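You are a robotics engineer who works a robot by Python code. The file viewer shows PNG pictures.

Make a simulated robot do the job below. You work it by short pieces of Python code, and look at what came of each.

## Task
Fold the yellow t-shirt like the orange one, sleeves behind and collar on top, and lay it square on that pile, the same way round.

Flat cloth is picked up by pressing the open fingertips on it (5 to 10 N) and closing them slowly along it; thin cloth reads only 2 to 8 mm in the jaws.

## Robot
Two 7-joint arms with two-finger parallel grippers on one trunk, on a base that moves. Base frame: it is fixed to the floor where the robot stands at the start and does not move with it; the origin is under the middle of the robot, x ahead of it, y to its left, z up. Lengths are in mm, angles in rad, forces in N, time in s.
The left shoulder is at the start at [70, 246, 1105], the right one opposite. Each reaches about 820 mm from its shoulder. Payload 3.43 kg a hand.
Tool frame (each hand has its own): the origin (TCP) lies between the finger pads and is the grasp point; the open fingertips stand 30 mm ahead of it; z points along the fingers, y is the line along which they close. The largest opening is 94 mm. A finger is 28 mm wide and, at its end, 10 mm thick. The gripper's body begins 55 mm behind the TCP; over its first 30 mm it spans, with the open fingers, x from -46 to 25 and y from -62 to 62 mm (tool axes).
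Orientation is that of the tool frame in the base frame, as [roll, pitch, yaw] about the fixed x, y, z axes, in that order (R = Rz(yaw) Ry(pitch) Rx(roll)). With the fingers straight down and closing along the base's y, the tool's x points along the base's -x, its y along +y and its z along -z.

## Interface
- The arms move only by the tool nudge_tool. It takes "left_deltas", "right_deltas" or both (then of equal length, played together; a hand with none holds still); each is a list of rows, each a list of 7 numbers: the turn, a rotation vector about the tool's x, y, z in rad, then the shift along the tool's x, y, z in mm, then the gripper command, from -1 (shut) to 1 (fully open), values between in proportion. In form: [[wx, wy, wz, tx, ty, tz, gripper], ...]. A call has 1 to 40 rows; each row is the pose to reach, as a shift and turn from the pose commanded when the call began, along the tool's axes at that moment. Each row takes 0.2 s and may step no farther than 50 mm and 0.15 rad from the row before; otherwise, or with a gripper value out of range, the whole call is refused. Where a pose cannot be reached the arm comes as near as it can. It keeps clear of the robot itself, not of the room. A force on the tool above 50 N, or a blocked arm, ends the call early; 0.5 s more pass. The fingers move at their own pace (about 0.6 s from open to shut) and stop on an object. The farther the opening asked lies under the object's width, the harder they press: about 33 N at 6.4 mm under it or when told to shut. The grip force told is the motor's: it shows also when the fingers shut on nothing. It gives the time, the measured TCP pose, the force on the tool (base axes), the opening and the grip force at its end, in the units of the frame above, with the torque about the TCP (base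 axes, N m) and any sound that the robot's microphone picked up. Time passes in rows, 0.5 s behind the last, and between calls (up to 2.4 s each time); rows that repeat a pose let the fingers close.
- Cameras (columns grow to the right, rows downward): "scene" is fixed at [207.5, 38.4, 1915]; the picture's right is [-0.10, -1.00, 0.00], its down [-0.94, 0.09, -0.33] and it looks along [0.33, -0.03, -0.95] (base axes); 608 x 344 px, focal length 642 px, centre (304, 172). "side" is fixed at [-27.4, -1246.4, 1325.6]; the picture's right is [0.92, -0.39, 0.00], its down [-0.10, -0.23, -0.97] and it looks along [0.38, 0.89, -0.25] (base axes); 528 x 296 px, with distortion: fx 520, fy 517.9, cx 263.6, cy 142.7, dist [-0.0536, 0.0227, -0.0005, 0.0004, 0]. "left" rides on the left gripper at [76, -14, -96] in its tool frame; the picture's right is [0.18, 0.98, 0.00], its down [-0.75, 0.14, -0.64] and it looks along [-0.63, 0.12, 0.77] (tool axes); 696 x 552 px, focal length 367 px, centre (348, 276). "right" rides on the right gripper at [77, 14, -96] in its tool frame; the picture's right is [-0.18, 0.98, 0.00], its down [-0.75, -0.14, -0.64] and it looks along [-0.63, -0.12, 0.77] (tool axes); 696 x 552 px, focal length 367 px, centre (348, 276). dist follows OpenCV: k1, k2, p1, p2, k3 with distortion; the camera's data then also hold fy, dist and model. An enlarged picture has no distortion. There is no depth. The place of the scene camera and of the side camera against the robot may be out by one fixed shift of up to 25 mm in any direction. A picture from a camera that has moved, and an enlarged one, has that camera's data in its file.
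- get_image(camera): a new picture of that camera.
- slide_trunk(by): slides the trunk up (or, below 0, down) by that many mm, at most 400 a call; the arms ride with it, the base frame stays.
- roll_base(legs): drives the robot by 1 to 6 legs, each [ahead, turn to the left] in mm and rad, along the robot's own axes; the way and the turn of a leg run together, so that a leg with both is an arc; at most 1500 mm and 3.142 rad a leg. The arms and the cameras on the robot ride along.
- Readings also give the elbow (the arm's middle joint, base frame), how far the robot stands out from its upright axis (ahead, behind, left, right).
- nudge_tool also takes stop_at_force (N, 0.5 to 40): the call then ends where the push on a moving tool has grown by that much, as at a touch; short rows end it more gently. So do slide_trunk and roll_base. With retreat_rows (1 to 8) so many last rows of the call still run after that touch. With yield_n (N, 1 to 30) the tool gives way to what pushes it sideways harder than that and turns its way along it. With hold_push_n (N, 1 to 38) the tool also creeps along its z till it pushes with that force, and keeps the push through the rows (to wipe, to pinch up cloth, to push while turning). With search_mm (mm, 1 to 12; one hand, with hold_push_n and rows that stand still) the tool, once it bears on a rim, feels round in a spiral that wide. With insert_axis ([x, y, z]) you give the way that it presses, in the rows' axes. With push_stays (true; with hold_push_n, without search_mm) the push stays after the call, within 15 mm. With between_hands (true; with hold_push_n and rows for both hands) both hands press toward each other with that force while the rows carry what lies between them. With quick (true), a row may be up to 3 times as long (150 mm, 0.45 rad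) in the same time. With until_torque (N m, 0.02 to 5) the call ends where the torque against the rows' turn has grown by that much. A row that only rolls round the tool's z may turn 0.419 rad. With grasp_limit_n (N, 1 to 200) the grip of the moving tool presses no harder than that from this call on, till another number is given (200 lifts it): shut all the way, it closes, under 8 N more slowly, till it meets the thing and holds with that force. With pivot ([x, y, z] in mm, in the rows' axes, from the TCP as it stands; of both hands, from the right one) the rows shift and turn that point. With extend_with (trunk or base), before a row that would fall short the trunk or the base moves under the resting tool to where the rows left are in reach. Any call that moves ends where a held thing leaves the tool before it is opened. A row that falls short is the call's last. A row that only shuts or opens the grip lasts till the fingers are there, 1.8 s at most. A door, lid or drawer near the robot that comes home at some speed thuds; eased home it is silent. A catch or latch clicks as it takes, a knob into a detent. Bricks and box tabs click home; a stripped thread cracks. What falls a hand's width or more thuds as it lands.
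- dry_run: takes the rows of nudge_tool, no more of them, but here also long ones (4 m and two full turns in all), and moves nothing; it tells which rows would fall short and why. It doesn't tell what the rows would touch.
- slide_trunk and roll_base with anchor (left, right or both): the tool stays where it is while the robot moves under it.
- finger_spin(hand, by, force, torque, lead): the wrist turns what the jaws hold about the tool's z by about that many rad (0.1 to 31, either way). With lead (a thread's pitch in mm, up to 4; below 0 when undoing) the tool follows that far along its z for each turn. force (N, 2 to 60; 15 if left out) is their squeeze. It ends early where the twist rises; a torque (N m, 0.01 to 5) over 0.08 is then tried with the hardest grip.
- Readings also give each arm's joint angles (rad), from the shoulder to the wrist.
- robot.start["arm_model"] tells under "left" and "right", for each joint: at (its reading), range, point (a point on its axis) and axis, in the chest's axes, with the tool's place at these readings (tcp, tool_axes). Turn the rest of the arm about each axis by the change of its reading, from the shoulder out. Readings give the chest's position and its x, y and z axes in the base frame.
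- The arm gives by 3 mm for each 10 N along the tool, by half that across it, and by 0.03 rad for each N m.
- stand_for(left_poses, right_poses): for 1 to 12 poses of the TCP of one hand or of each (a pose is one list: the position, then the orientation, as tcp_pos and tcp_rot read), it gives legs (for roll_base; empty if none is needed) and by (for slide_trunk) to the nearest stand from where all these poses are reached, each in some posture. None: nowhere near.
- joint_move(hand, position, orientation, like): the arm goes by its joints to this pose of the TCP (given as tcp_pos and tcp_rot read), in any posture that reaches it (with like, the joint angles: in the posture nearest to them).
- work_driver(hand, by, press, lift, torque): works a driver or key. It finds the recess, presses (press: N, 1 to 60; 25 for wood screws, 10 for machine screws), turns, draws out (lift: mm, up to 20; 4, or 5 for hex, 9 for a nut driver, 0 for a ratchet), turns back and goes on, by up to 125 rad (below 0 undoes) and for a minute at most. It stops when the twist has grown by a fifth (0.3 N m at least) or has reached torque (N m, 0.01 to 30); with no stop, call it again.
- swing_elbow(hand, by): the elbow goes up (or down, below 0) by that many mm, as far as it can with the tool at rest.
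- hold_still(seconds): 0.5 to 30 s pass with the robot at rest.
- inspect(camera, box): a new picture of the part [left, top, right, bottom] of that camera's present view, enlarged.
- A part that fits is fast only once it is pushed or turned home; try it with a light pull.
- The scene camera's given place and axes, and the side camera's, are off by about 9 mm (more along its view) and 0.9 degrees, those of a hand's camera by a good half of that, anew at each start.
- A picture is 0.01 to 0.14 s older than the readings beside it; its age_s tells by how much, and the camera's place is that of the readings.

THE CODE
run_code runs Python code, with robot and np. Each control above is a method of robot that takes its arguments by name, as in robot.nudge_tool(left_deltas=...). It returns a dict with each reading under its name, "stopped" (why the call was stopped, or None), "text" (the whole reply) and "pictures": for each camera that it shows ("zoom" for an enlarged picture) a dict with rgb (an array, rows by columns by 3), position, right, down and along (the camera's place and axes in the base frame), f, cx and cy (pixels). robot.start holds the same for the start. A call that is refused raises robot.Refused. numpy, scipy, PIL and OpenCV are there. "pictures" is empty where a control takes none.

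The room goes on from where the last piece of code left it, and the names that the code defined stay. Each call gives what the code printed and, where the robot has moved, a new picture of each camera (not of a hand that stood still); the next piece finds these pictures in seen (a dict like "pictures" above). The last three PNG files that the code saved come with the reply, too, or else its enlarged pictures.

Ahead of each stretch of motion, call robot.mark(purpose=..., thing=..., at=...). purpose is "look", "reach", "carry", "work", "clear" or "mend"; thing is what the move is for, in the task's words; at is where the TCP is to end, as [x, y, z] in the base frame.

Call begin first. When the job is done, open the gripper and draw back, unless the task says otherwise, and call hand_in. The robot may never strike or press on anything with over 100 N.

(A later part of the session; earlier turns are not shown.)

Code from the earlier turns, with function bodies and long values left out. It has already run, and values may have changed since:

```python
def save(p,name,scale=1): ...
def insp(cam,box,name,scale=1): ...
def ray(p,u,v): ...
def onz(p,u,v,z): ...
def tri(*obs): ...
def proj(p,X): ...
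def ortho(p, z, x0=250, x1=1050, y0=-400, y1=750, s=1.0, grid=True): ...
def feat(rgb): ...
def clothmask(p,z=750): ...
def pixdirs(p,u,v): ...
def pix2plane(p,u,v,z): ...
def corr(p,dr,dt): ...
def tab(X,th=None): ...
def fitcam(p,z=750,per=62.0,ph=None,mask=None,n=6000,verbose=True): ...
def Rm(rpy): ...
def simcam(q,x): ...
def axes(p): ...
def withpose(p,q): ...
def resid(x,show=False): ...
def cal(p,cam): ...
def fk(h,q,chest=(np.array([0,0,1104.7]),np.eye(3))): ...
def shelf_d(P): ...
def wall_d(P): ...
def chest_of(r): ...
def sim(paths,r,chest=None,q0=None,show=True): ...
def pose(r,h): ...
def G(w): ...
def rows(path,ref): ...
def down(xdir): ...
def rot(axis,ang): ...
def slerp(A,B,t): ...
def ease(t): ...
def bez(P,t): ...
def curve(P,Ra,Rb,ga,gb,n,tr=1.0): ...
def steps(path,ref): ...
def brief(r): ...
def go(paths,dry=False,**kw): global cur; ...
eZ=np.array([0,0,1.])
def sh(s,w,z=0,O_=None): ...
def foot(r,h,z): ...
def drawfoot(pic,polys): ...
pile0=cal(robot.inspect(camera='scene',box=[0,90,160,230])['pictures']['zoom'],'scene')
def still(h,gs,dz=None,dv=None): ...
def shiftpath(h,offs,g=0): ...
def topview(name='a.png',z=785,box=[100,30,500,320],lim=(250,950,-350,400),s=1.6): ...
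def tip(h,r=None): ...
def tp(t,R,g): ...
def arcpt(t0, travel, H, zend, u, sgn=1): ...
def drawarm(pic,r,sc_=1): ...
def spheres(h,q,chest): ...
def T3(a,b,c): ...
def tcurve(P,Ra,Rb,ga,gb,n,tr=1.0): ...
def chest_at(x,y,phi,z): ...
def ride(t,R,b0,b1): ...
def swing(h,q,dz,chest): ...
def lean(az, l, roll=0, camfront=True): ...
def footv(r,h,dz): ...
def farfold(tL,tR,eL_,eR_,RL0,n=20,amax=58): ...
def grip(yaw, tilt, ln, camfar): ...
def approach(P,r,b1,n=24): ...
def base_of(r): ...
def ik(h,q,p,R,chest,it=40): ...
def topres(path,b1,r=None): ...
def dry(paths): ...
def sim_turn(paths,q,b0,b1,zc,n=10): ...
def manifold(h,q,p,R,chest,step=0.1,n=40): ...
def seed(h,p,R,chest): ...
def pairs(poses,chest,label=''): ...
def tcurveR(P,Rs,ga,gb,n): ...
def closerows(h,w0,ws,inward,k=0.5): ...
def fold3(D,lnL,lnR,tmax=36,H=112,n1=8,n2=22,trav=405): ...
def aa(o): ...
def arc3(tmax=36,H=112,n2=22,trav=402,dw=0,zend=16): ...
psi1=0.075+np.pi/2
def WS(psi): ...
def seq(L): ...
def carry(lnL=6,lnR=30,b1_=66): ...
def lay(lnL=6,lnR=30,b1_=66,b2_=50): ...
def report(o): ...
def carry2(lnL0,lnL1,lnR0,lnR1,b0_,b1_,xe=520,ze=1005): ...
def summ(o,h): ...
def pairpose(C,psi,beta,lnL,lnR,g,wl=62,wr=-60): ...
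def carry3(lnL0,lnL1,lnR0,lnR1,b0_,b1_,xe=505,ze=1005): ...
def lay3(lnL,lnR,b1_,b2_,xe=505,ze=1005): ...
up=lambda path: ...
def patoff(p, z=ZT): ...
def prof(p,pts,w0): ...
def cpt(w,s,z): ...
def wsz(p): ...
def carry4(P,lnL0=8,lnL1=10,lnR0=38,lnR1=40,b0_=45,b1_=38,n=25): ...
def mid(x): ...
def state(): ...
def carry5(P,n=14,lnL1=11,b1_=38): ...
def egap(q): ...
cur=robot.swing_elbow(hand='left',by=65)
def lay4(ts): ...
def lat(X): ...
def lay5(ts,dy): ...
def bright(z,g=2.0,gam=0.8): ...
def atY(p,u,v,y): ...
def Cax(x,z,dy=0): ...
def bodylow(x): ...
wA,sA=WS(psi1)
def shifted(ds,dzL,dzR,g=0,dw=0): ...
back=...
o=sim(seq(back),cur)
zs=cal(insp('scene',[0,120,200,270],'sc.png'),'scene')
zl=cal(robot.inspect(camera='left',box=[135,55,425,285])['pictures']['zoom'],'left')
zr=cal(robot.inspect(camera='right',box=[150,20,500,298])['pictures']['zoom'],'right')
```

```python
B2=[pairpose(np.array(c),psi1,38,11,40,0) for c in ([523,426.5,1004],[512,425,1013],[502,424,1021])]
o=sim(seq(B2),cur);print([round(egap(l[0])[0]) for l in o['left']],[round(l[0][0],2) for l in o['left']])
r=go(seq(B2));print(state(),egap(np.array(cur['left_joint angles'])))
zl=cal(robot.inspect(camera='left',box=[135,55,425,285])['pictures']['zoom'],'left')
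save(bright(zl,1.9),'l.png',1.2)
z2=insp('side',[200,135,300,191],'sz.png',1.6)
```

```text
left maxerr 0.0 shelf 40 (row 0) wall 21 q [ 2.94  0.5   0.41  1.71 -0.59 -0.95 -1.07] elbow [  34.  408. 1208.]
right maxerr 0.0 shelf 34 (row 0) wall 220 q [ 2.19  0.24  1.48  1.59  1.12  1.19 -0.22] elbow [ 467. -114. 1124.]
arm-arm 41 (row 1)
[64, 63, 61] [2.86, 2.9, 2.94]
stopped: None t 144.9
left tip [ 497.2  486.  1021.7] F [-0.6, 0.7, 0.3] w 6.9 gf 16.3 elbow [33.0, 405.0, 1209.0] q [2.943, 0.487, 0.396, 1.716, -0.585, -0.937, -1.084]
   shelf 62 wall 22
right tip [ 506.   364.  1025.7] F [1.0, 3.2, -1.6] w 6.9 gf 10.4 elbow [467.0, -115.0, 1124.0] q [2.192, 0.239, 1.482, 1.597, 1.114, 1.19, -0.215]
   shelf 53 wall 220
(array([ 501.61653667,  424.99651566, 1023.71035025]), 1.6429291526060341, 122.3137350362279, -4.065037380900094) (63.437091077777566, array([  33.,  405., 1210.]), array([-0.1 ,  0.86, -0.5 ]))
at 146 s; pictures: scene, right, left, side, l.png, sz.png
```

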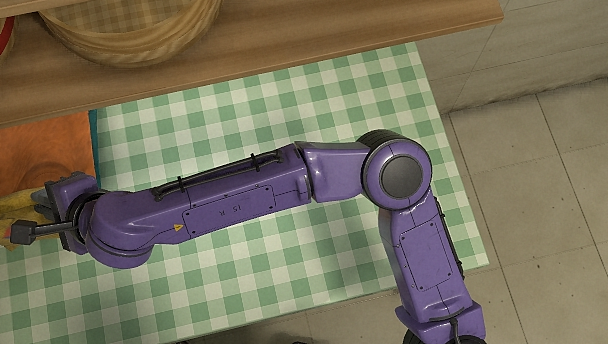

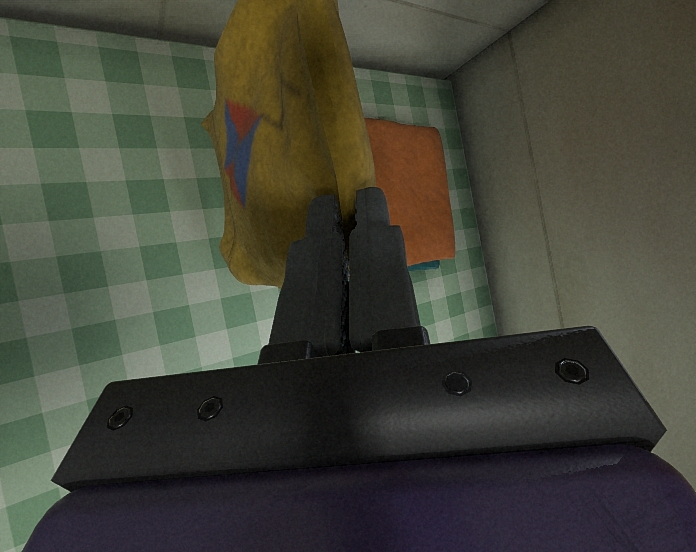

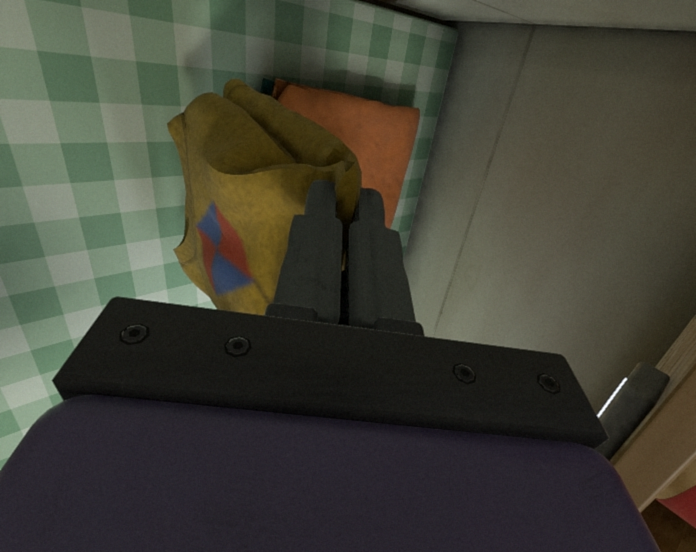

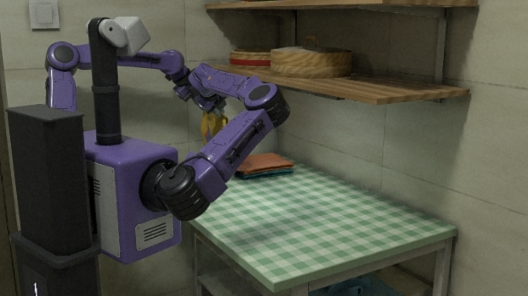

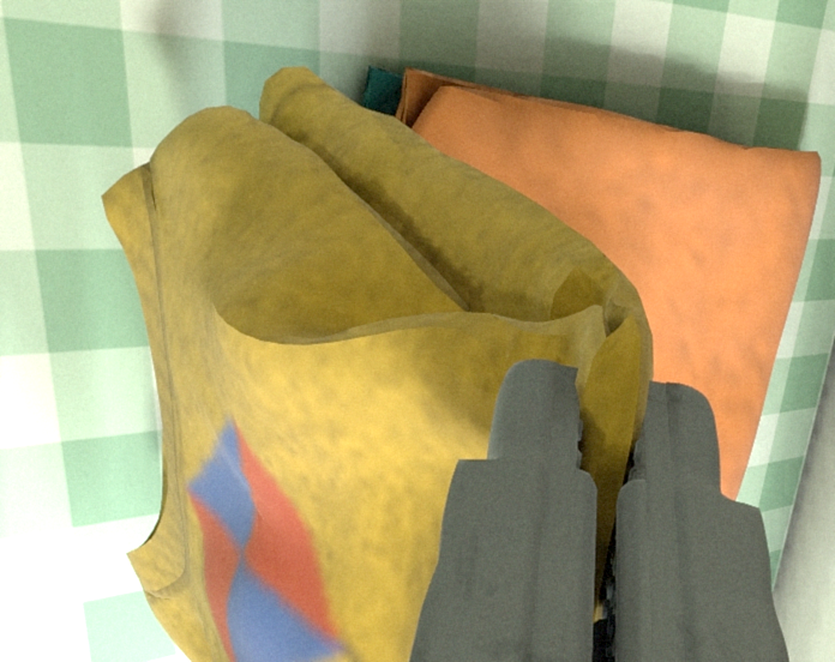

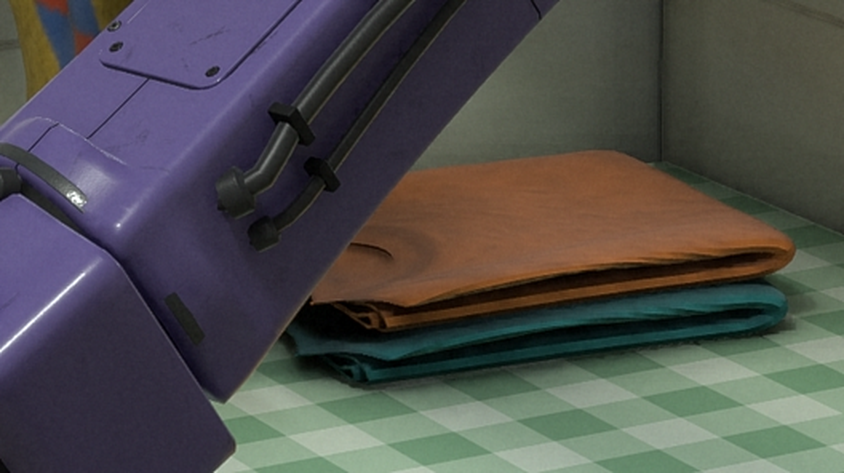

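```python
XZ=[(512,1014),(524,1005),(538,994),(554,982),(571,968),(588,954),(605,940),(623,927),(641,914),(657,904),(670,896),(680,890)]
L3=[pairpose(Cax(x,z,d),psi1,38+12*np.clip((x-504)/160,0,1),11,40,0) for (x,z),d in zip(XZ,np.r_[np.linspace(-4,3,7),[3]*5])]
o=sim(seq(L3),cur);report(o);print([tuple(mid(x).round()) for x in L3])
assert min(l[2] for h in o for l in o[h])>20
robot.mark(purpose='carry',thing='yellow t-shirt',at=[float(v) for v in pairpose(Cax(712,851,3),psi1,50,11,40,0)['left'][0]])
r=go(seq(L3));print(state(),egap(np.array(cur['left_joint angles'])))
zs=cal(insp('scene',[0,120,180,240],'sc.png',1.6),'scene')
save(ortho(zs,825,500,760,320,570,s=3.2),'cmp.png')
```

```text
left maxerr 0.0 shelf 21 (row 4) wall 18 q [ 2.33  0.2   0.39  1.28 -0.85 -0.37 -1.04] elbow [ 200.  400. 1136.]
right maxerr 0.0 shelf 25 (row 3) wall 216 q [ 1.86  0.23  1.29  1.29  0.85  0.76 -0.23] elbow [ 503.  -93. 1034.]
arm-arm 41 (row 0)
   left err [] 
     shelf [52, 42, 31, 23, 21, 26, 36, 50, 49, 48, 48, 48] 
     wall [21, 20, 19, 19, 19, 18, 18, 19, 20, 21, 21, 22] 
     q56 [(-0.6, -0.9), (-0.7, -0.7), (-0.8, -0.5), (-0.9, -0.4)]
   right err [] 
     shelf [43, 35, 28, 25, 28, 38, 51, 49, 52, 56, 60, 63] 
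     wall  
     q56 [(1.1, 1.2), (1.0, 1.1), (0.9, 0.9), (0.8, 0.8)]
   aa [41, 41, 41, 41, 42, 42, 42, 42, 42, 42, 42, 42]
[(512.0, 427.0, 1016.0), (524.0, 429.0, 1008.0), (538.0, 431.0, 996.0), (554.0, 434.0, 984.0), (571.0, 436.0, 970.0), (588.0, 439.0, 956.0), (605.0, 441.0, 942.0), (623.0, 442.0, 930.0), (641.0, 444.0, 916.0), (657.0, 445.0, 906.0), (670.0, 446.0, 898.0), (680.0, 447.0, 892.0)]
stopped: None t 148.7
left tip [674.5 506.7 889.2] F [-0.4, 1.4, 0.1] w 6.9 gf 16.4 elbow [200.0, 400.0, 1137.0] q [2.335, 0.201, 0.389, 1.278, -0.82, -0.382, -1.066]
   shelf 48 wall 22
right tip [683.9 386.9 894.8] F [0.2, 2.3, -2.1] w 6.9 gf 9.9 elbow [504.0, -92.0, 1031.0] q [1.854, 0.225, 1.306, 1.286, 0.853, 0.777, -0.258]
   shelf 62 wall 219
(array([679.21754894, 446.81621407, 892.00013115]), 1.6487900091242689, 120.19004975979382, -5.693451841213232) (91.56530933108593, array([ 200.,  400., 1137.]), array([-0.29,  0.87, -0.4 ]))
at 149 s; pictures: scene, right, left, side, sc.png, cmp.png
```

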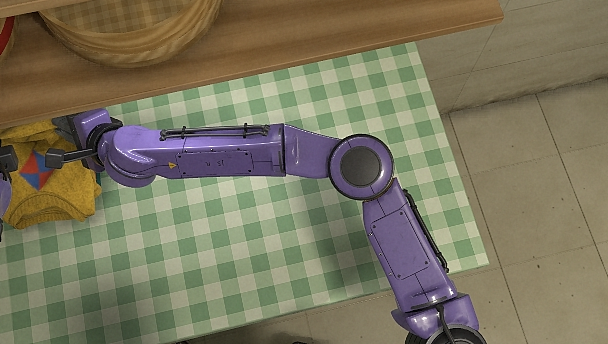

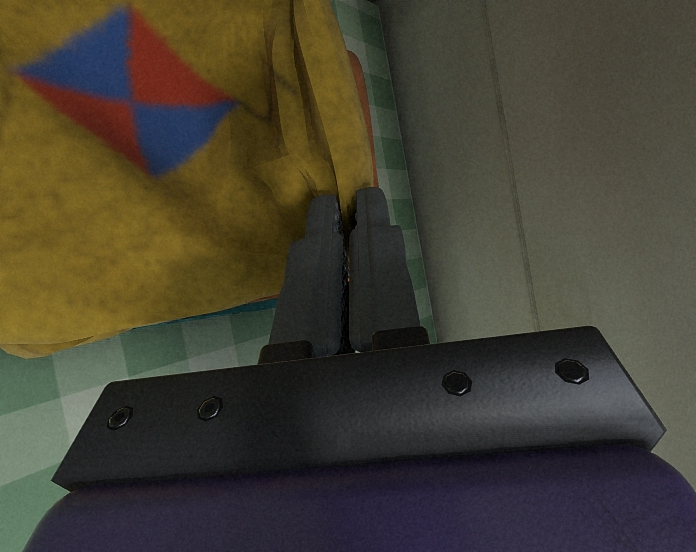

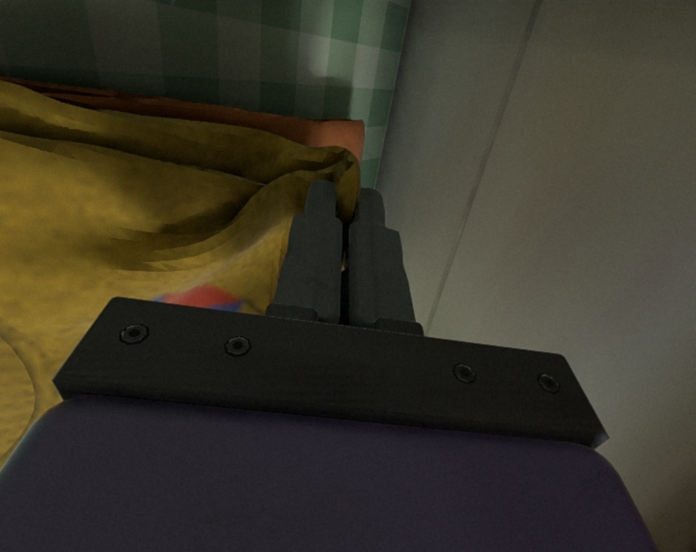

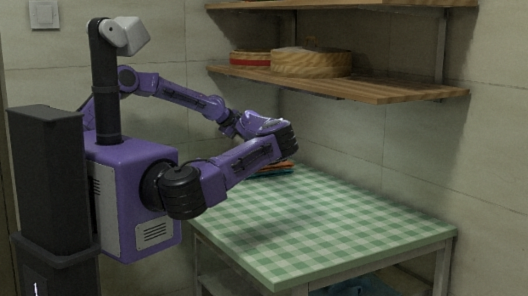

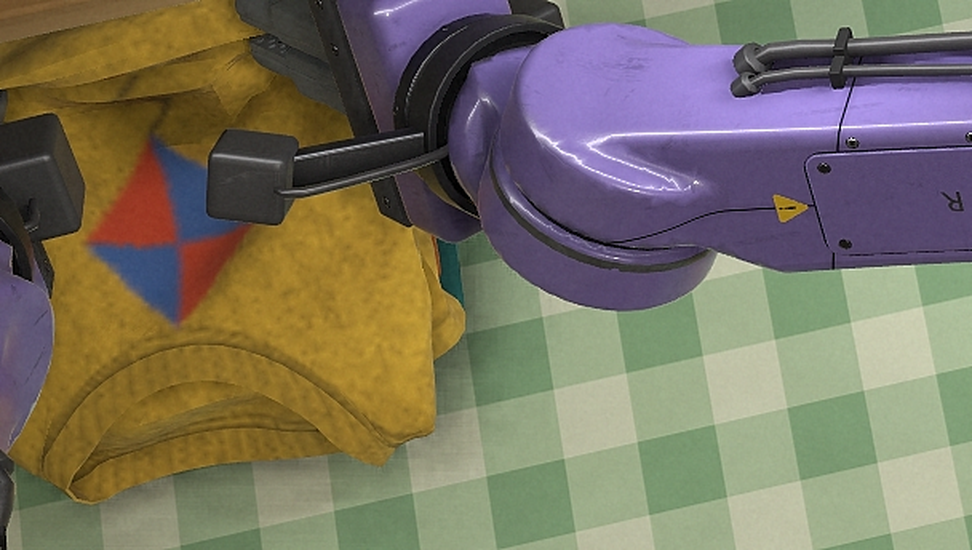

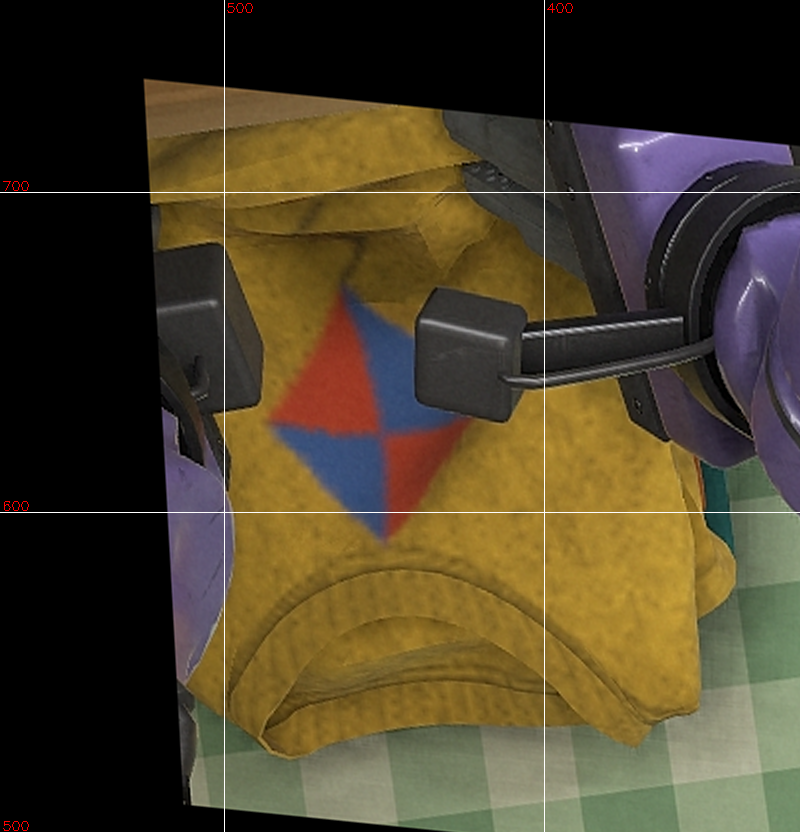

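```python
a=robot.inspect(camera='scene',box=[60,165,130,225])['pictures']['zoom']
b=robot.inspect(camera='right',box=[0,270,200,390])['pictures']['zoom']
c=robot.inspect(camera='side',box=[225,150,305,195])['pictures']['zoom']
save(bright(a,1.2),'a.png',1.6);save(bright(b,1.6),'b.png',1.3);save(bright(c,1.5),'c.png',2)
```

```text
at 149 s; pictures: a.png, b.png, c.png
```

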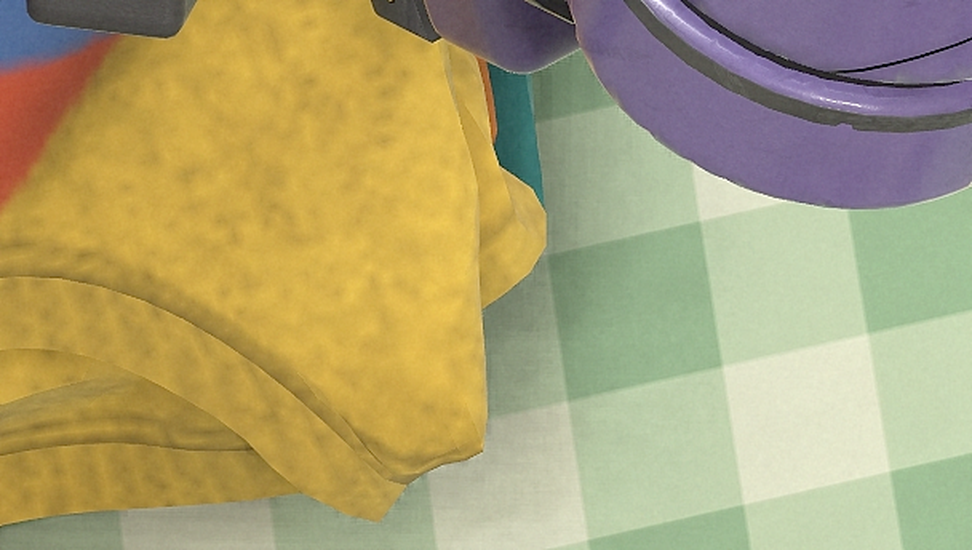

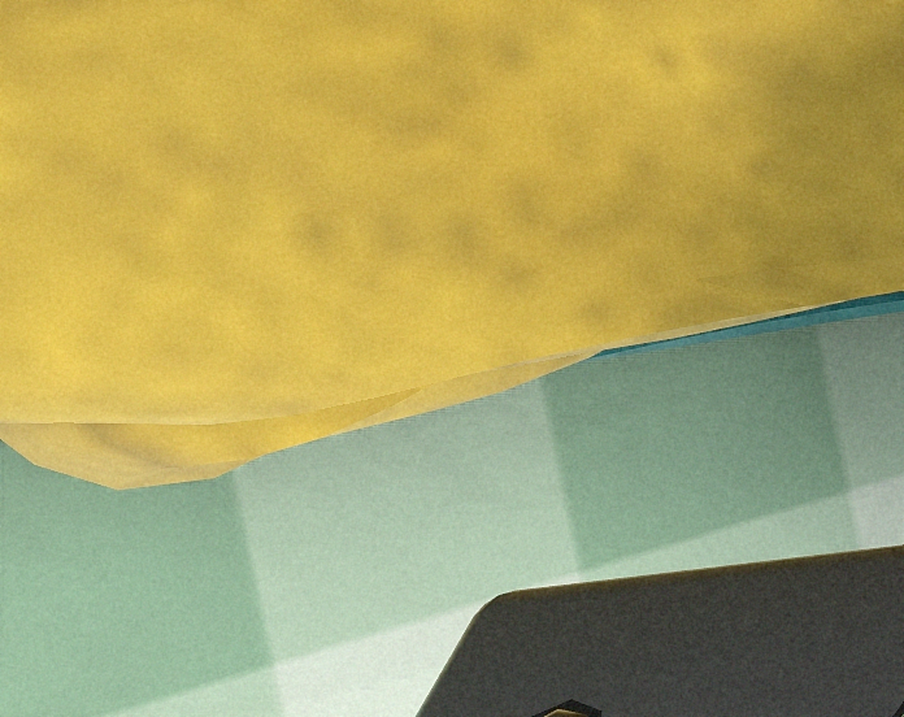

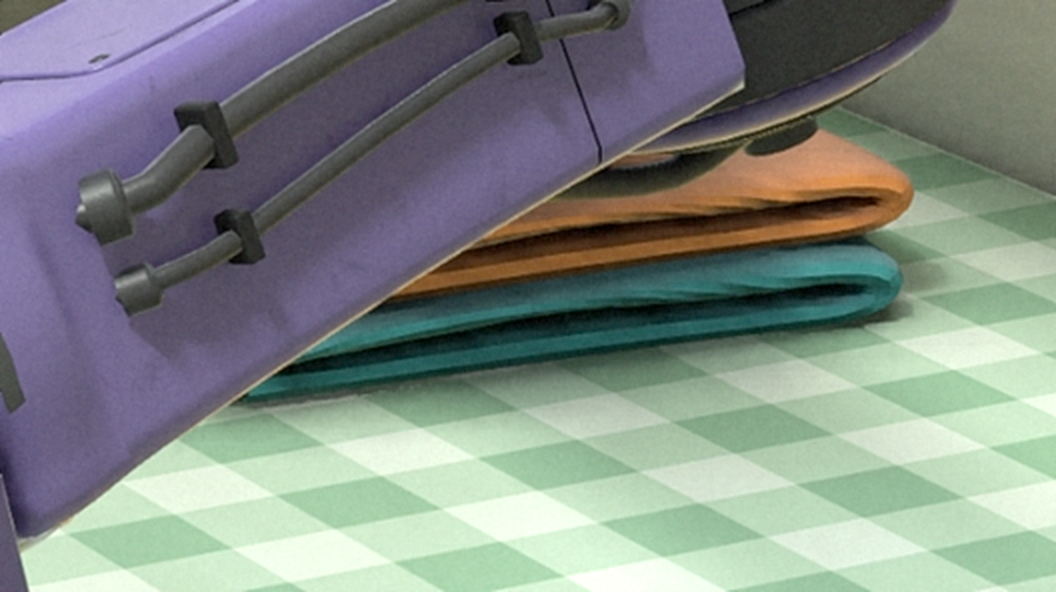

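```python
T=[pairpose(Cax(x,z,3),psi1,b,11,40,0) for x,z,b in ((688,884,50),(697,876,50.5),(706,867,51),(713,859,52),(718,853,52))]
r=go(seq(T));print(state())
zs=cal(insp('scene',[0,120,180,240],'sc.png',1.6),'scene')
save(ortho(zs,815,500,760,320,570,s=3.2),'cmp.png')
```

```text
stopped: None t 150.4
left tip [713.4 510.7 852.8] F [-1.5, 0.9, 0.4] w 6.9 gf 16.1 elbow [236.0, 394.0, 1097.0] q [2.162, 0.126, 0.384, 1.091, -0.834, -0.314, -1.063]
   shelf 76 wall 24
right tip [722.8 389.3 858. ] F [0.4, 3.7, -1.6] w 6.9 gf 10.1 elbow [507.0, -82.0, 1003.0] q [1.754, 0.197, 1.283, 1.154, 0.803, 0.648, -0.246]
   shelf 99 wall 223
(array([718.07518047, 450.00410995, 855.42599946]), 1.6484100723557662, 121.71494714195, -5.2253337112074405)
at 150 s; pictures: scene, right, left, side, sc.png, cmp.png
```

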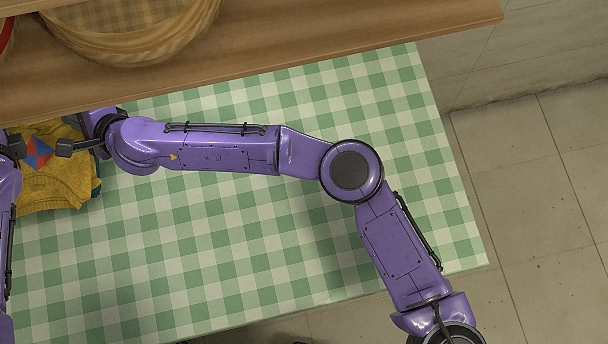

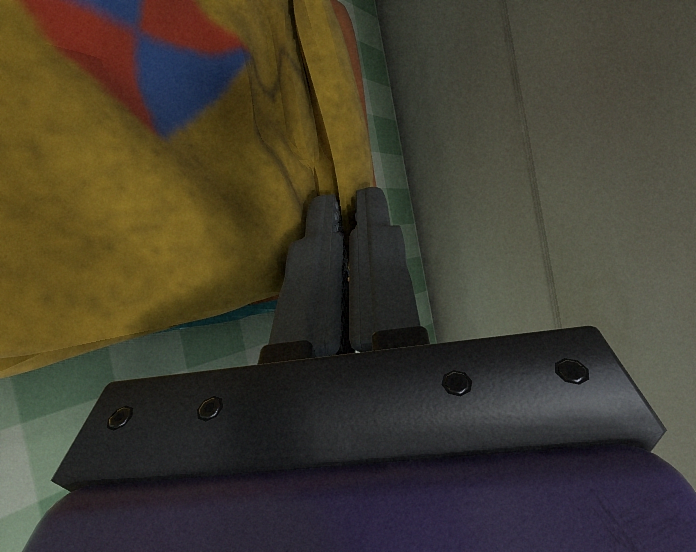

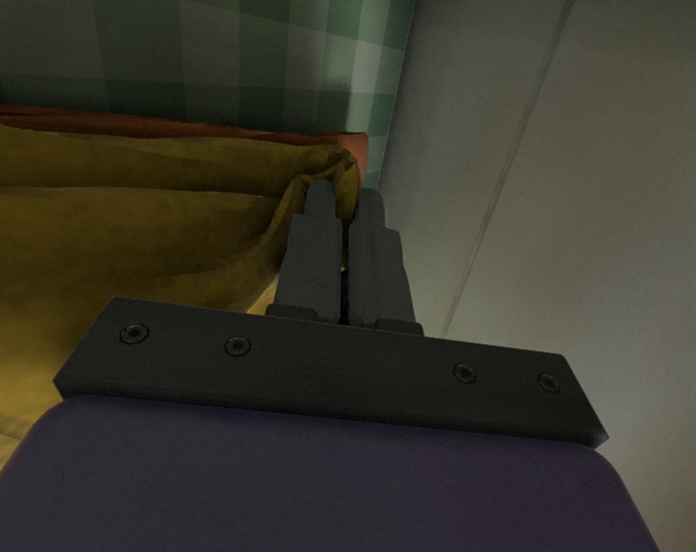

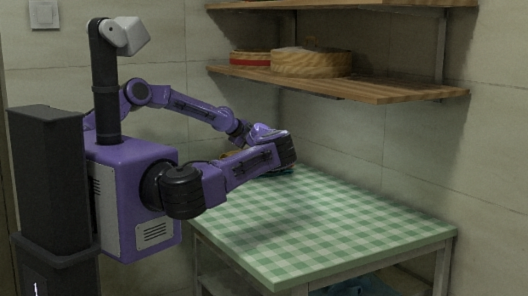

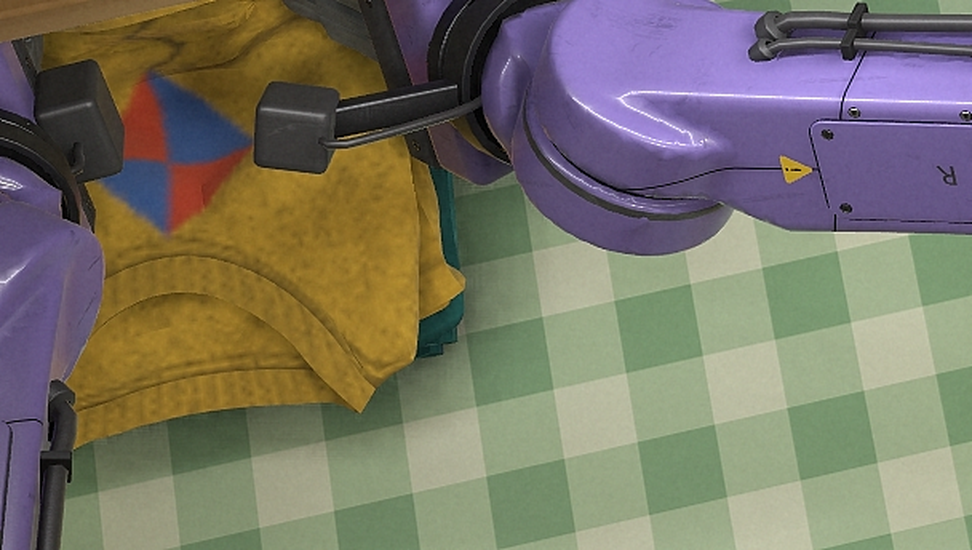

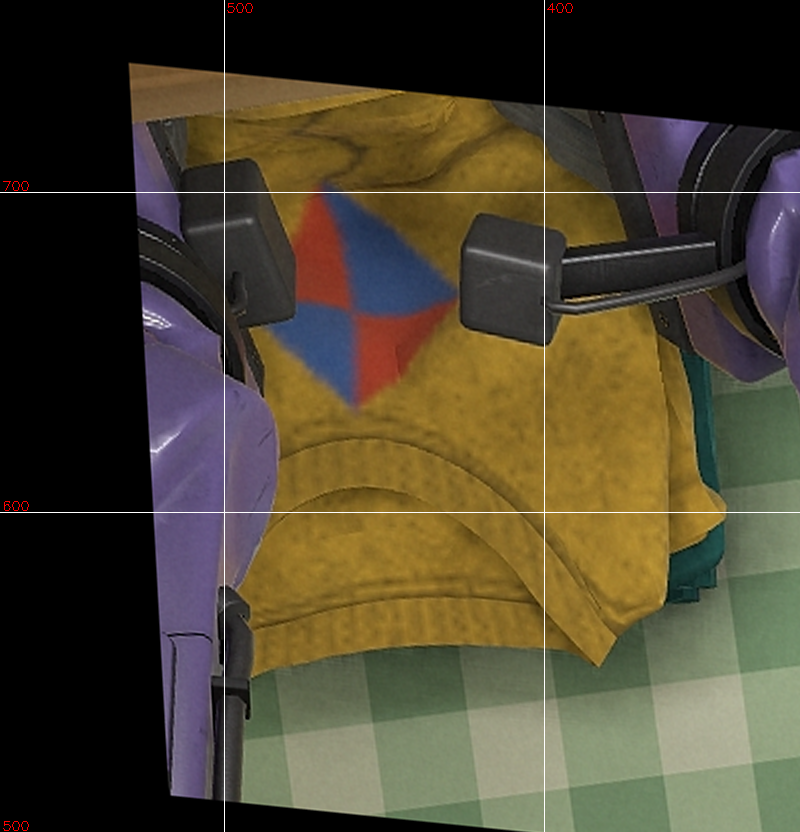

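```python
T=[pairpose(Cax(x,z,3),psi1,52,11,40,g) for x,z,g in ((723,855,16),(730,856.5,26),(740,856,26),(750,856,26),(760,856,26),(769,856,26))]
print(bodylow(T[-1]));o=sim(seq(T),cur)
robot.mark(purpose='work',thing='yellow t-shirt (let go of the crease and smooth it forward)',at=[float(v) for v in T[-1]['left'][0]])
r=go(seq(T));print(state())
zs=cal(robot.inspect(camera='scene',box=[0,110,180,240])['pictures']['zoom'],'scene')
zl=cal(robot.inspect(camera='left',box=[0,40,450,397])['pictures']['zoom'],'left')
zr=cal(robot.inspect(camera='right',box=[0,0,460,365])['pictures']['zoom'],'right')
save(np.hstack([bright(zl,1.9),bright(zr,1.5)]),'lr.png')
save(ortho(zs,815,500,760,320,570,s=3.2),'cmp.png')
```

```text
[(array([672., 446., 853.]), array([753., 500., 836.]), 782), (array([714., 298., 834.]), array([767., 382., 837.]), 795)]
left maxerr 0.1 shelf 70 (row 3) wall 24 q [ 1.88  0.06  0.62  0.6  -0.72 -0.57 -1.27] elbow [ 272.  385. 1024.]
right maxerr 0.0 shelf 94 (row 1) wall 222 q [ 1.7   0.1   1.32  0.85  1.11  0.56 -0.6 ] elbow [497. -55. 988.]
arm-arm 42 (row 2)
stopped: None t 152.2
left tip [764.1 515.1 856.6] F [-0.9, 0.8, 0.6] w 26.1 gf 0.0 elbow [272.0, 385.0, 1025.0] q [1.883, 0.065, 0.621, 0.599, -0.71, -0.564, -1.286]
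   shelf 72 wall 25
right tip [773.3 392.6 860.7] F [0.3, 2.9, -2.3] w 25.8 gf 0.0 elbow [497.0, -56.0, 988.0] q [1.696, 0.103, 1.323, 0.846, 1.121, 0.56, -0.607]
   shelf 97 wall 226
(array([768.70183922, 453.860556  , 858.65436836]), 1.6450281050329556, 122.85665010670259, -4.106148661094494)
at 152 s; pictures: scene, right, left, side, lr.png, cmp.png
```

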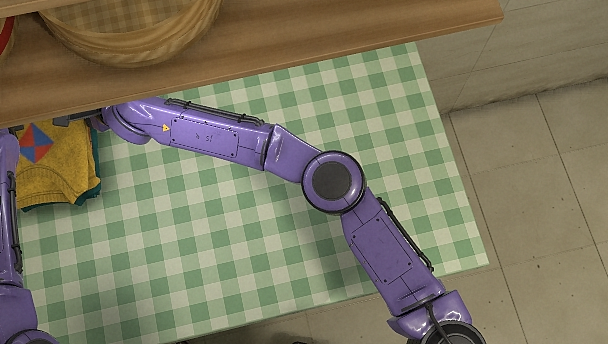

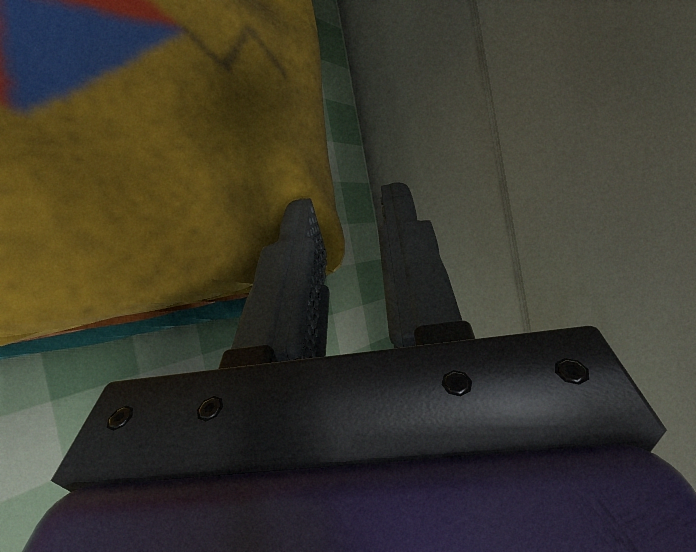

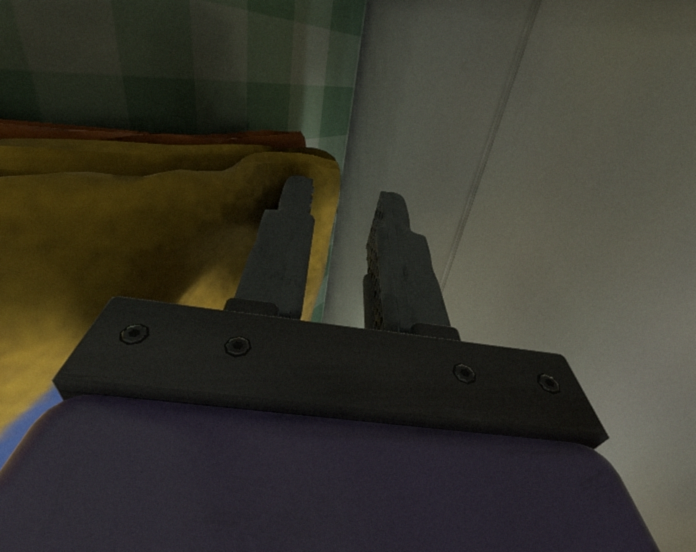

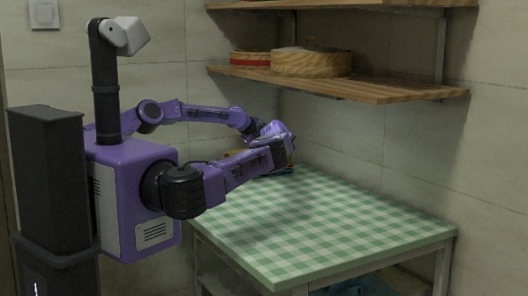

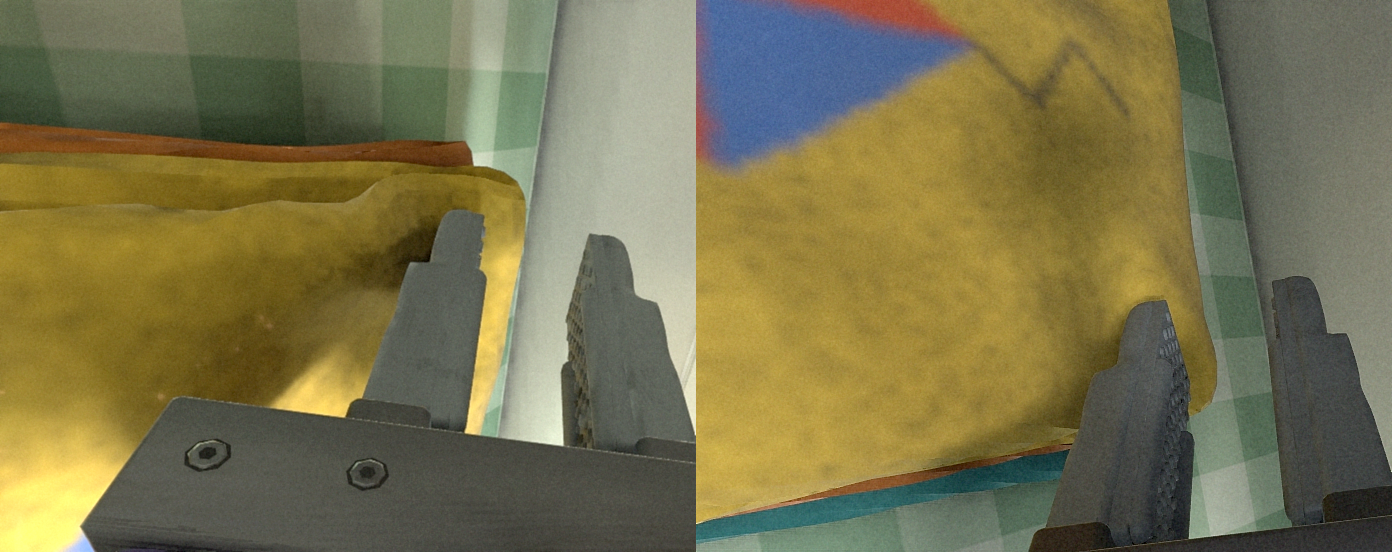

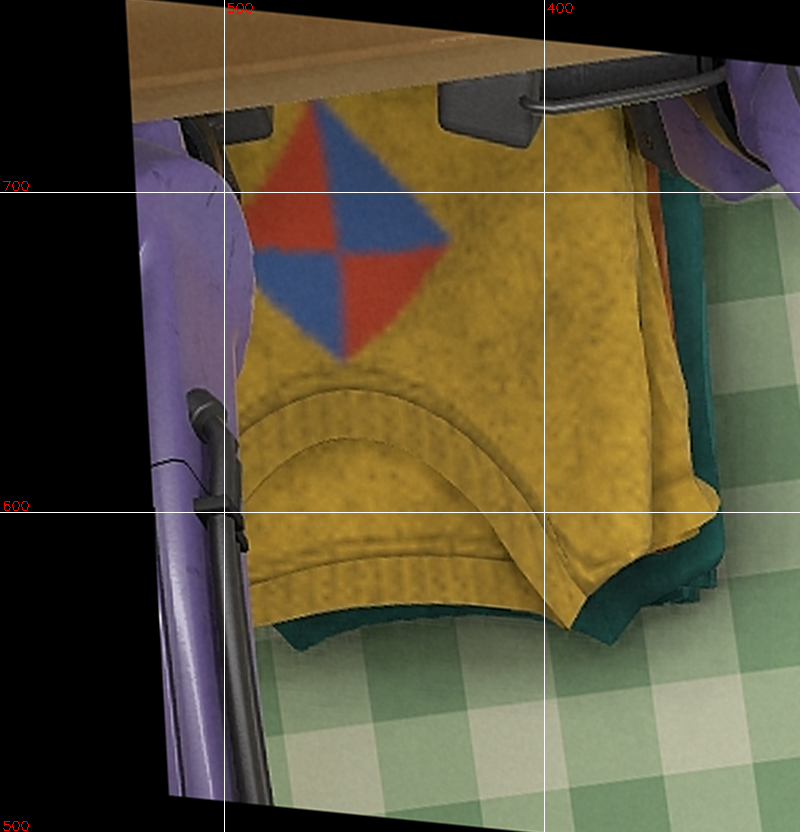

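```python
def pc(X): 
    d=np.array(X[:2])-np.array([788.5,455.]);return np.array([d@sA[:2],d@wA[:2],X[2]]).round(1)   # s: 0 at the pile's far edge, w: 0 on its axis
print('kite tip',pc(tri((zs,*(proj(zs,[729,472,815])[0])),(zr,975-696,43))[0]))
for nm,p,uv in (('L crease corner',zl,(520,187)),('L crease',zl,(515,280)),('L crease',zl,(490,410)),('L top edge',zl,(200,208)),('L top edge',zl,(420,176)),('L bottom edge',zl,(200,157)),('L bottom edge',zl,(460,166)),('L orange corner',zl,(468,143)),('L orange edge',zl,(200,132)),
   ('R crease',zr,(1170-696,10)),('R crease',zr,(1183-696,150)),('R crease',zr,(1200-696,280)),('R crease corner',zr,(1216-696,385)),('R edge',zr,(1000-696,450)),('R edge',zr,(760-696,508))):
    print(nm,[pc(onz(p,*uv,z)) for z in (812,822,832,842)])
c=robot.inspect(camera='side',box=[215,138,305,190])['pictures']['zoom'];save(bright(c,1.5),'c.png',2)
```

```text
kite tip [-68.   13.5 836.5]
L crease corner [array([ 31.5,  68.5, 812. ]), array([ 17.6,  72.1, 822. ]), array([  3.8,  75.7, 832. ]), array([-10.1,  79.3, 842. ])]
L crease [array([ 38.5,  30.4, 812. ]), array([ 24.,  37., 822.]), array([  9.6,  43.6, 832. ]), array([ -4.8,  50.3, 842. ])]
L crease [array([ 36.3, -33.5, 812. ]), array([ 22. , -21.7, 822. ]), array([  7.8, -10. , 832. ]), array([ -6.5,   1.7, 842. ])]
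L top edge [array([-82.3,  71.2, 812. ]), array([-87.1,  74.6, 822. ]), array([-91.9,  78. , 832. ]), array([-96.7,  81.3, 842. ])]
L top edge [array([-19. ,  74.9, 812. ]), array([-28.9,  78. , 822. ]), array([-38.7,  81. , 832. ]), array([-48.5,  84.1, 842. ])]
L bottom edge [array([-81.3,  81.7, 812. ]), array([-86.1,  84.3, 822. ]), array([-91. ,  86.8, 832. ]), array([-95.9,  89.3, 842. ])]
L bottom edge [array([ -2.2,  77.2, 812. ]), array([-13.3,  80.1, 822. ]), array([-24.5,  83. , 832. ]), array([-35.7,  85.9, 842. ])]
L orange corner [array([4.00e-01, 8.41e+01, 8.12e+02]), array([-11. ,  86.5, 822. ]), array([-22.4,  88.8, 832. ]), array([-33.8,  91.1, 842. ])]
L orange edge [array([-80.8,  86.6, 812. ]), array([-85.7,  88.8, 822. ]), array([-90.6,  90.9, 832. ]), array([-95.5,  93. , 842. ])]
R crease [array([ 24.8,  76.5, 812. ]), array([ 14.7,  65.9, 822. ]), array([  4.7,  55.3, 832. ]), array([ -5.4,  44.7, 842. ])]
R crease [array([ 21.3,  21. , 812. ]), array([ 11.4,  14.1, 822. ]), array([  1.6,   7.2, 832. ]), array([-8.20e+00,  3.00e-01,  8.42e+02])]
R crease [array([ 20.7, -29.1, 812. ]), array([ 10.9, -32.7, 822. ]), array([  1.1, -36.3, 832. ]), array([ -8.7, -39.8, 842. ])]
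R crease corner [array([ 21.4, -69.4, 812. ]), array([ 11.5, -70.3, 822. ]), array([  1.7, -71.2, 832. ]), array([ -8.2, -72.1, 842. ])]
R edge [array([-63.8, -82.6, 812. ]), array([-68. , -82.7, 822. ]), array([-72.1, -82.7, 832. ]), array([-76.3, -82.7, 842. ])]
R edge [array([-114.9,  -87.7,  812. ]), array([-115.7,  -87.4,  822. ]), array([-116.5,  -87.1,  832. ]), array([-117.3,  -86.7,  842. ])]
at 152 s; pictures: c.png
```

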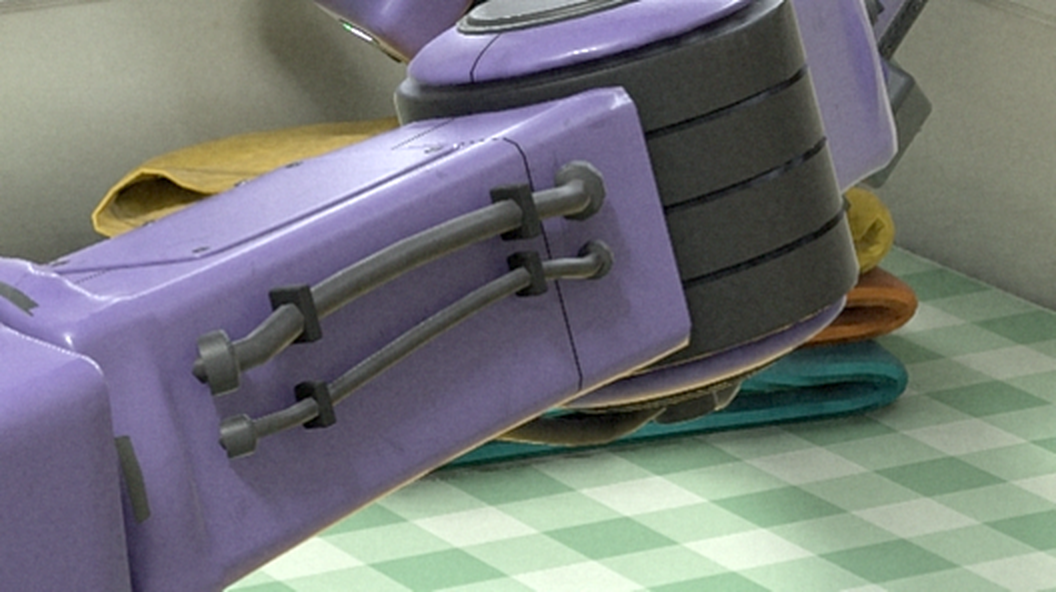

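```python
XZ=[(774,856,52,26),(778,858,53,26),(779,866,54,26),(772,878,53,26),(752,888,52,30),(724,897,51,40),(692,907,50,52),(660,920,49,64),(628,936,47,76),(598,954,44,88),(570,972,42,94),(548,987,40,94),(533,996,39,94)]
Rt=[pairpose(Cax(x,z,d),psi1,b,11,40,g) for (x,z,b,g),d in zip(XZ,np.r_[[3]*6,np.linspace(2,-8,7)])]
# the right hand veers off to the right, out of the scene camera's view of the pile
k0=5
for i in range(k0,len(Rt)):
    f=(i-k0+1)/(len(Rt)-k0);p,R,g=Rt[i]['right'];e=f*f*(2-f)
    Rt[i]['right']=(p+np.array([-15,-170,-10])*e,rot(eZ,-0.45*e)@R,g)
o=sim(seq(Rt),cur);report(o);print([round(egap(l[0])[0]) for l in o['left']],[round(l[0][0],2) for l in o['left']],[round(l[0][3],2) for l in o['left']])
print([steps(seq(Rt)[h],pose(cur,h)) for h in ('left','right')]);print([(b[0][0][2],b[0][1][2],b[1][0][2],b[1][1][2]) for b in map(bodylow,Rt)]);dry(seq(Rt))
```

```text
left maxerr 0.1 shelf 17 (row 10) wall 23 q [ 2.83  0.44  0.41  1.67 -0.64 -0.84 -1.07] elbow [  64.  407. 1205.]
right maxerr 0.1 shelf 48 (row 6) wall 224 q [2.42 0.61 1.32 2.15 0.9  1.53 0.17] elbow [ 455. -233. 1145.]
arm-arm 42 (row 0)
   left err [] 
     shelf [74, 75, 70, 55, 41, 32, 28, 33, 41, 22, 17, 24, 34] 
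     wall [27, 27, 27, 27, 25, 24, 23, 23, 23, 24, 24, 25, 26] 
     q56 [(-0.7, -0.6), (-0.7, -0.6), (-0.8, -0.5), (-0.8, -0.6), (-0.6, -0.8)]
   right err [] 
     shelf [97, 98, 93, 79, 67, 55, 48, 51, 60, 50, 58, 74, 91] 
     wall  
     q56 [(1.2, 0.6), (1.1, 0.6), (0.9, 0.8), (0.8, 1.2), (0.9, 1.5)]
   aa [42, 42, 42, 42, 42, 45, 53, 66, 83, 104, 126, 148, 167]
[121, 124, 122, 117, 104, 94, 90, 87, 81, 74, 70, 67, 66] [1.84, 1.82, 1.84, 1.89, 2.02, 2.16, 2.3, 2.43, 2.54, 2.63, 2.72, 2.79, 2.83] [0.51, 0.47, 0.49, 0.56, 0.78, 1.0, 1.19, 1.35, 1.47, 1.54, 1.61, 1.64, 1.67]
[(35.8, 0.052), (47.8, 0.09)]
[(853.0, 836.0, 834.0, 837.0), (853.0, 838.0, 835.0, 839.0), (860.0, 846.0, 842.0, 847.0), (873.0, 858.0, 855.0, 859.0), (885.0, 867.0, 866.0, 868.0), (896.0, 872.0, 876.0, 873.0), (907.0, 878.0, 886.0, 878.0), (922.0, 887.0, 899.0, 885.0), (942.0, 899.0, 916.0, 896.0), (965.0, 915.0, 936.0, 910.0), (986.0, 932.0, 955.0, 925.0), (1004.0, 948.0, 971.0, 940.0), (1015.0, 958.0, 980.0, 948.0)]
every row is in reach
at 152 s; pictures: scene, side
```

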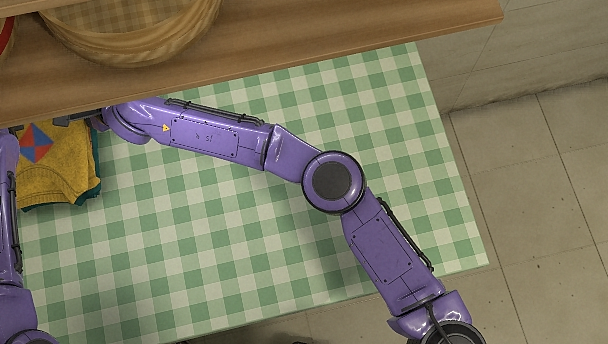

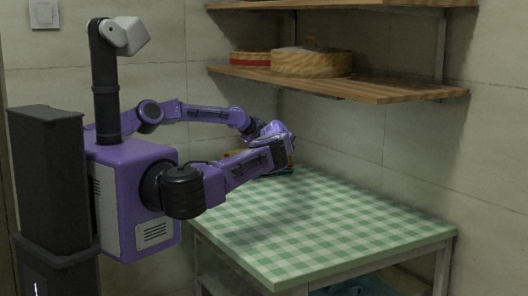

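```python
XZ=[(774,856,52,26),(778,858,53,26),(779,866,54,26),(772,877,53,26),(752,884,52,26),(724,890,51,30),(692,899,50,40),(660,911,49,52),(628,926,47,64),(598,943,44,76),(570,961,42,88),(548,977,40,94),(531,990,39,94)]
Rt=[pairpose(Cax(x,z,d),psi1,b,11,40,g) for (x,z,b,g),d in zip(XZ,np.r_[[3]*6,np.linspace(2,-8,7)])]
for i in range(k0,len(Rt)):
    f=(i-k0+1)/(len(Rt)-k0);p,R,g=Rt[i]['right'];e=f*f*(2-f)
    Rt[i]['right']=(p+np.array([-15,-170,0])*e,rot(eZ,-0.45*e)@R,g)
o=sim(seq(Rt),cur);report(o);print([steps(seq(Rt)[h],pose(cur,h)) for h in ('left','right')]);print([(b[0][1][2],b[1][1][2]) for b in map(bodylow,Rt)])
assert min(l[2] for h in o for l in o[h])>22
robot.mark(purpose='clear',thing='yellow t-shirt',at=[float(v) for v in Rt[-1]['left'][0]])
r=go(seq(Rt));print(egap(np.array(cur['left_joint angles'])))
zs=cal(insp('scene',[0,90,160,230],'sc.png',1.6),'scene')
A=ortho(zs,825,530,790,320,570,s=3.2);B=ortho(pile0,807,530,790,320,570,s=3.2)
save(np.hstack([A,B]),'cmp.png')
c=robot.inspect(camera='side',box=[215,138,305,190])['pictures']['zoom'];save(bright(c,1.5),'c.png',2)
```

```text
left maxerr 0.1 shelf 26 (row 10) wall 23 q [ 2.84  0.44  0.4   1.69 -0.65 -0.82 -1.07] elbow [  63.  406. 1205.]
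right maxerr 0.1 shelf 54 (row 6) wall 224 q [2.42 0.61 1.33 2.15 0.91 1.54 0.16] elbow [ 455. -233. 1146.]
arm-arm 42 (row 0)
   left err [] 
     shelf [74, 75, 70, 56, 45, 39, 35, 40, 50, 33, 26, 28, 37] 
     wall [27, 27, 27, 27, 25, 24, 23, 23, 23, 24, 24, 25, 26] 
     q56 [(-0.7, -0.6), (-0.7, -0.6), (-0.8, -0.4), (-0.8, -0.6), (-0.6, -0.8)]
   right err [] 
     shelf [97, 98, 93, 80, 71, 62, 54, 57, 66, 55, 60, 74, 91] 
     wall  
     q56 [(1.2, 0.6), (1.1, 0.6), (0.8, 0.8), (0.8, 1.2), (0.9, 1.5)]
   aa [42, 42, 42, 42, 42, 45, 53, 65, 82, 103, 124, 146, 166]
[(35.3, 0.052), (48.1, 0.09)]
[(836.0, 837.0), (838.0, 839.0), (846.0, 847.0), (857.0, 858.0), (864.0, 865.0), (869.0, 870.0), (874.0, 875.0), (882.0, 883.0), (893.0, 894.0), (908.0, 908.0), (923.0, 923.0), (938.0, 938.0), (952.0, 952.0)]
stopped: None t 155.6
left tip [526.2 483.9 988.4] F [-0.6, 1.0, 0.5] w 93.9 gf 0.1 elbow [61.0, 407.0, 1206.0] q [2.845, 0.447, 0.4, 1.707, -0.672, -0.805, -1.054]
   shelf 39 wall 27
right tip [527.5 186.7 995.5] F [0.6, 3.1, -1.5] w 93.9 gf 0.0 elbow [455.0, -231.0, 1146.0] q [2.419, 0.597, 1.339, 2.143, 0.899, 1.559, 0.161]
   shelf 93 wall 358
(65.35986683715684, array([  61.,  407., 1206.]), array([-0.14,  0.86, -0.49]))
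at 156 s; pictures: scene, right, left, side, sc.png, cmp.png, c.png
```

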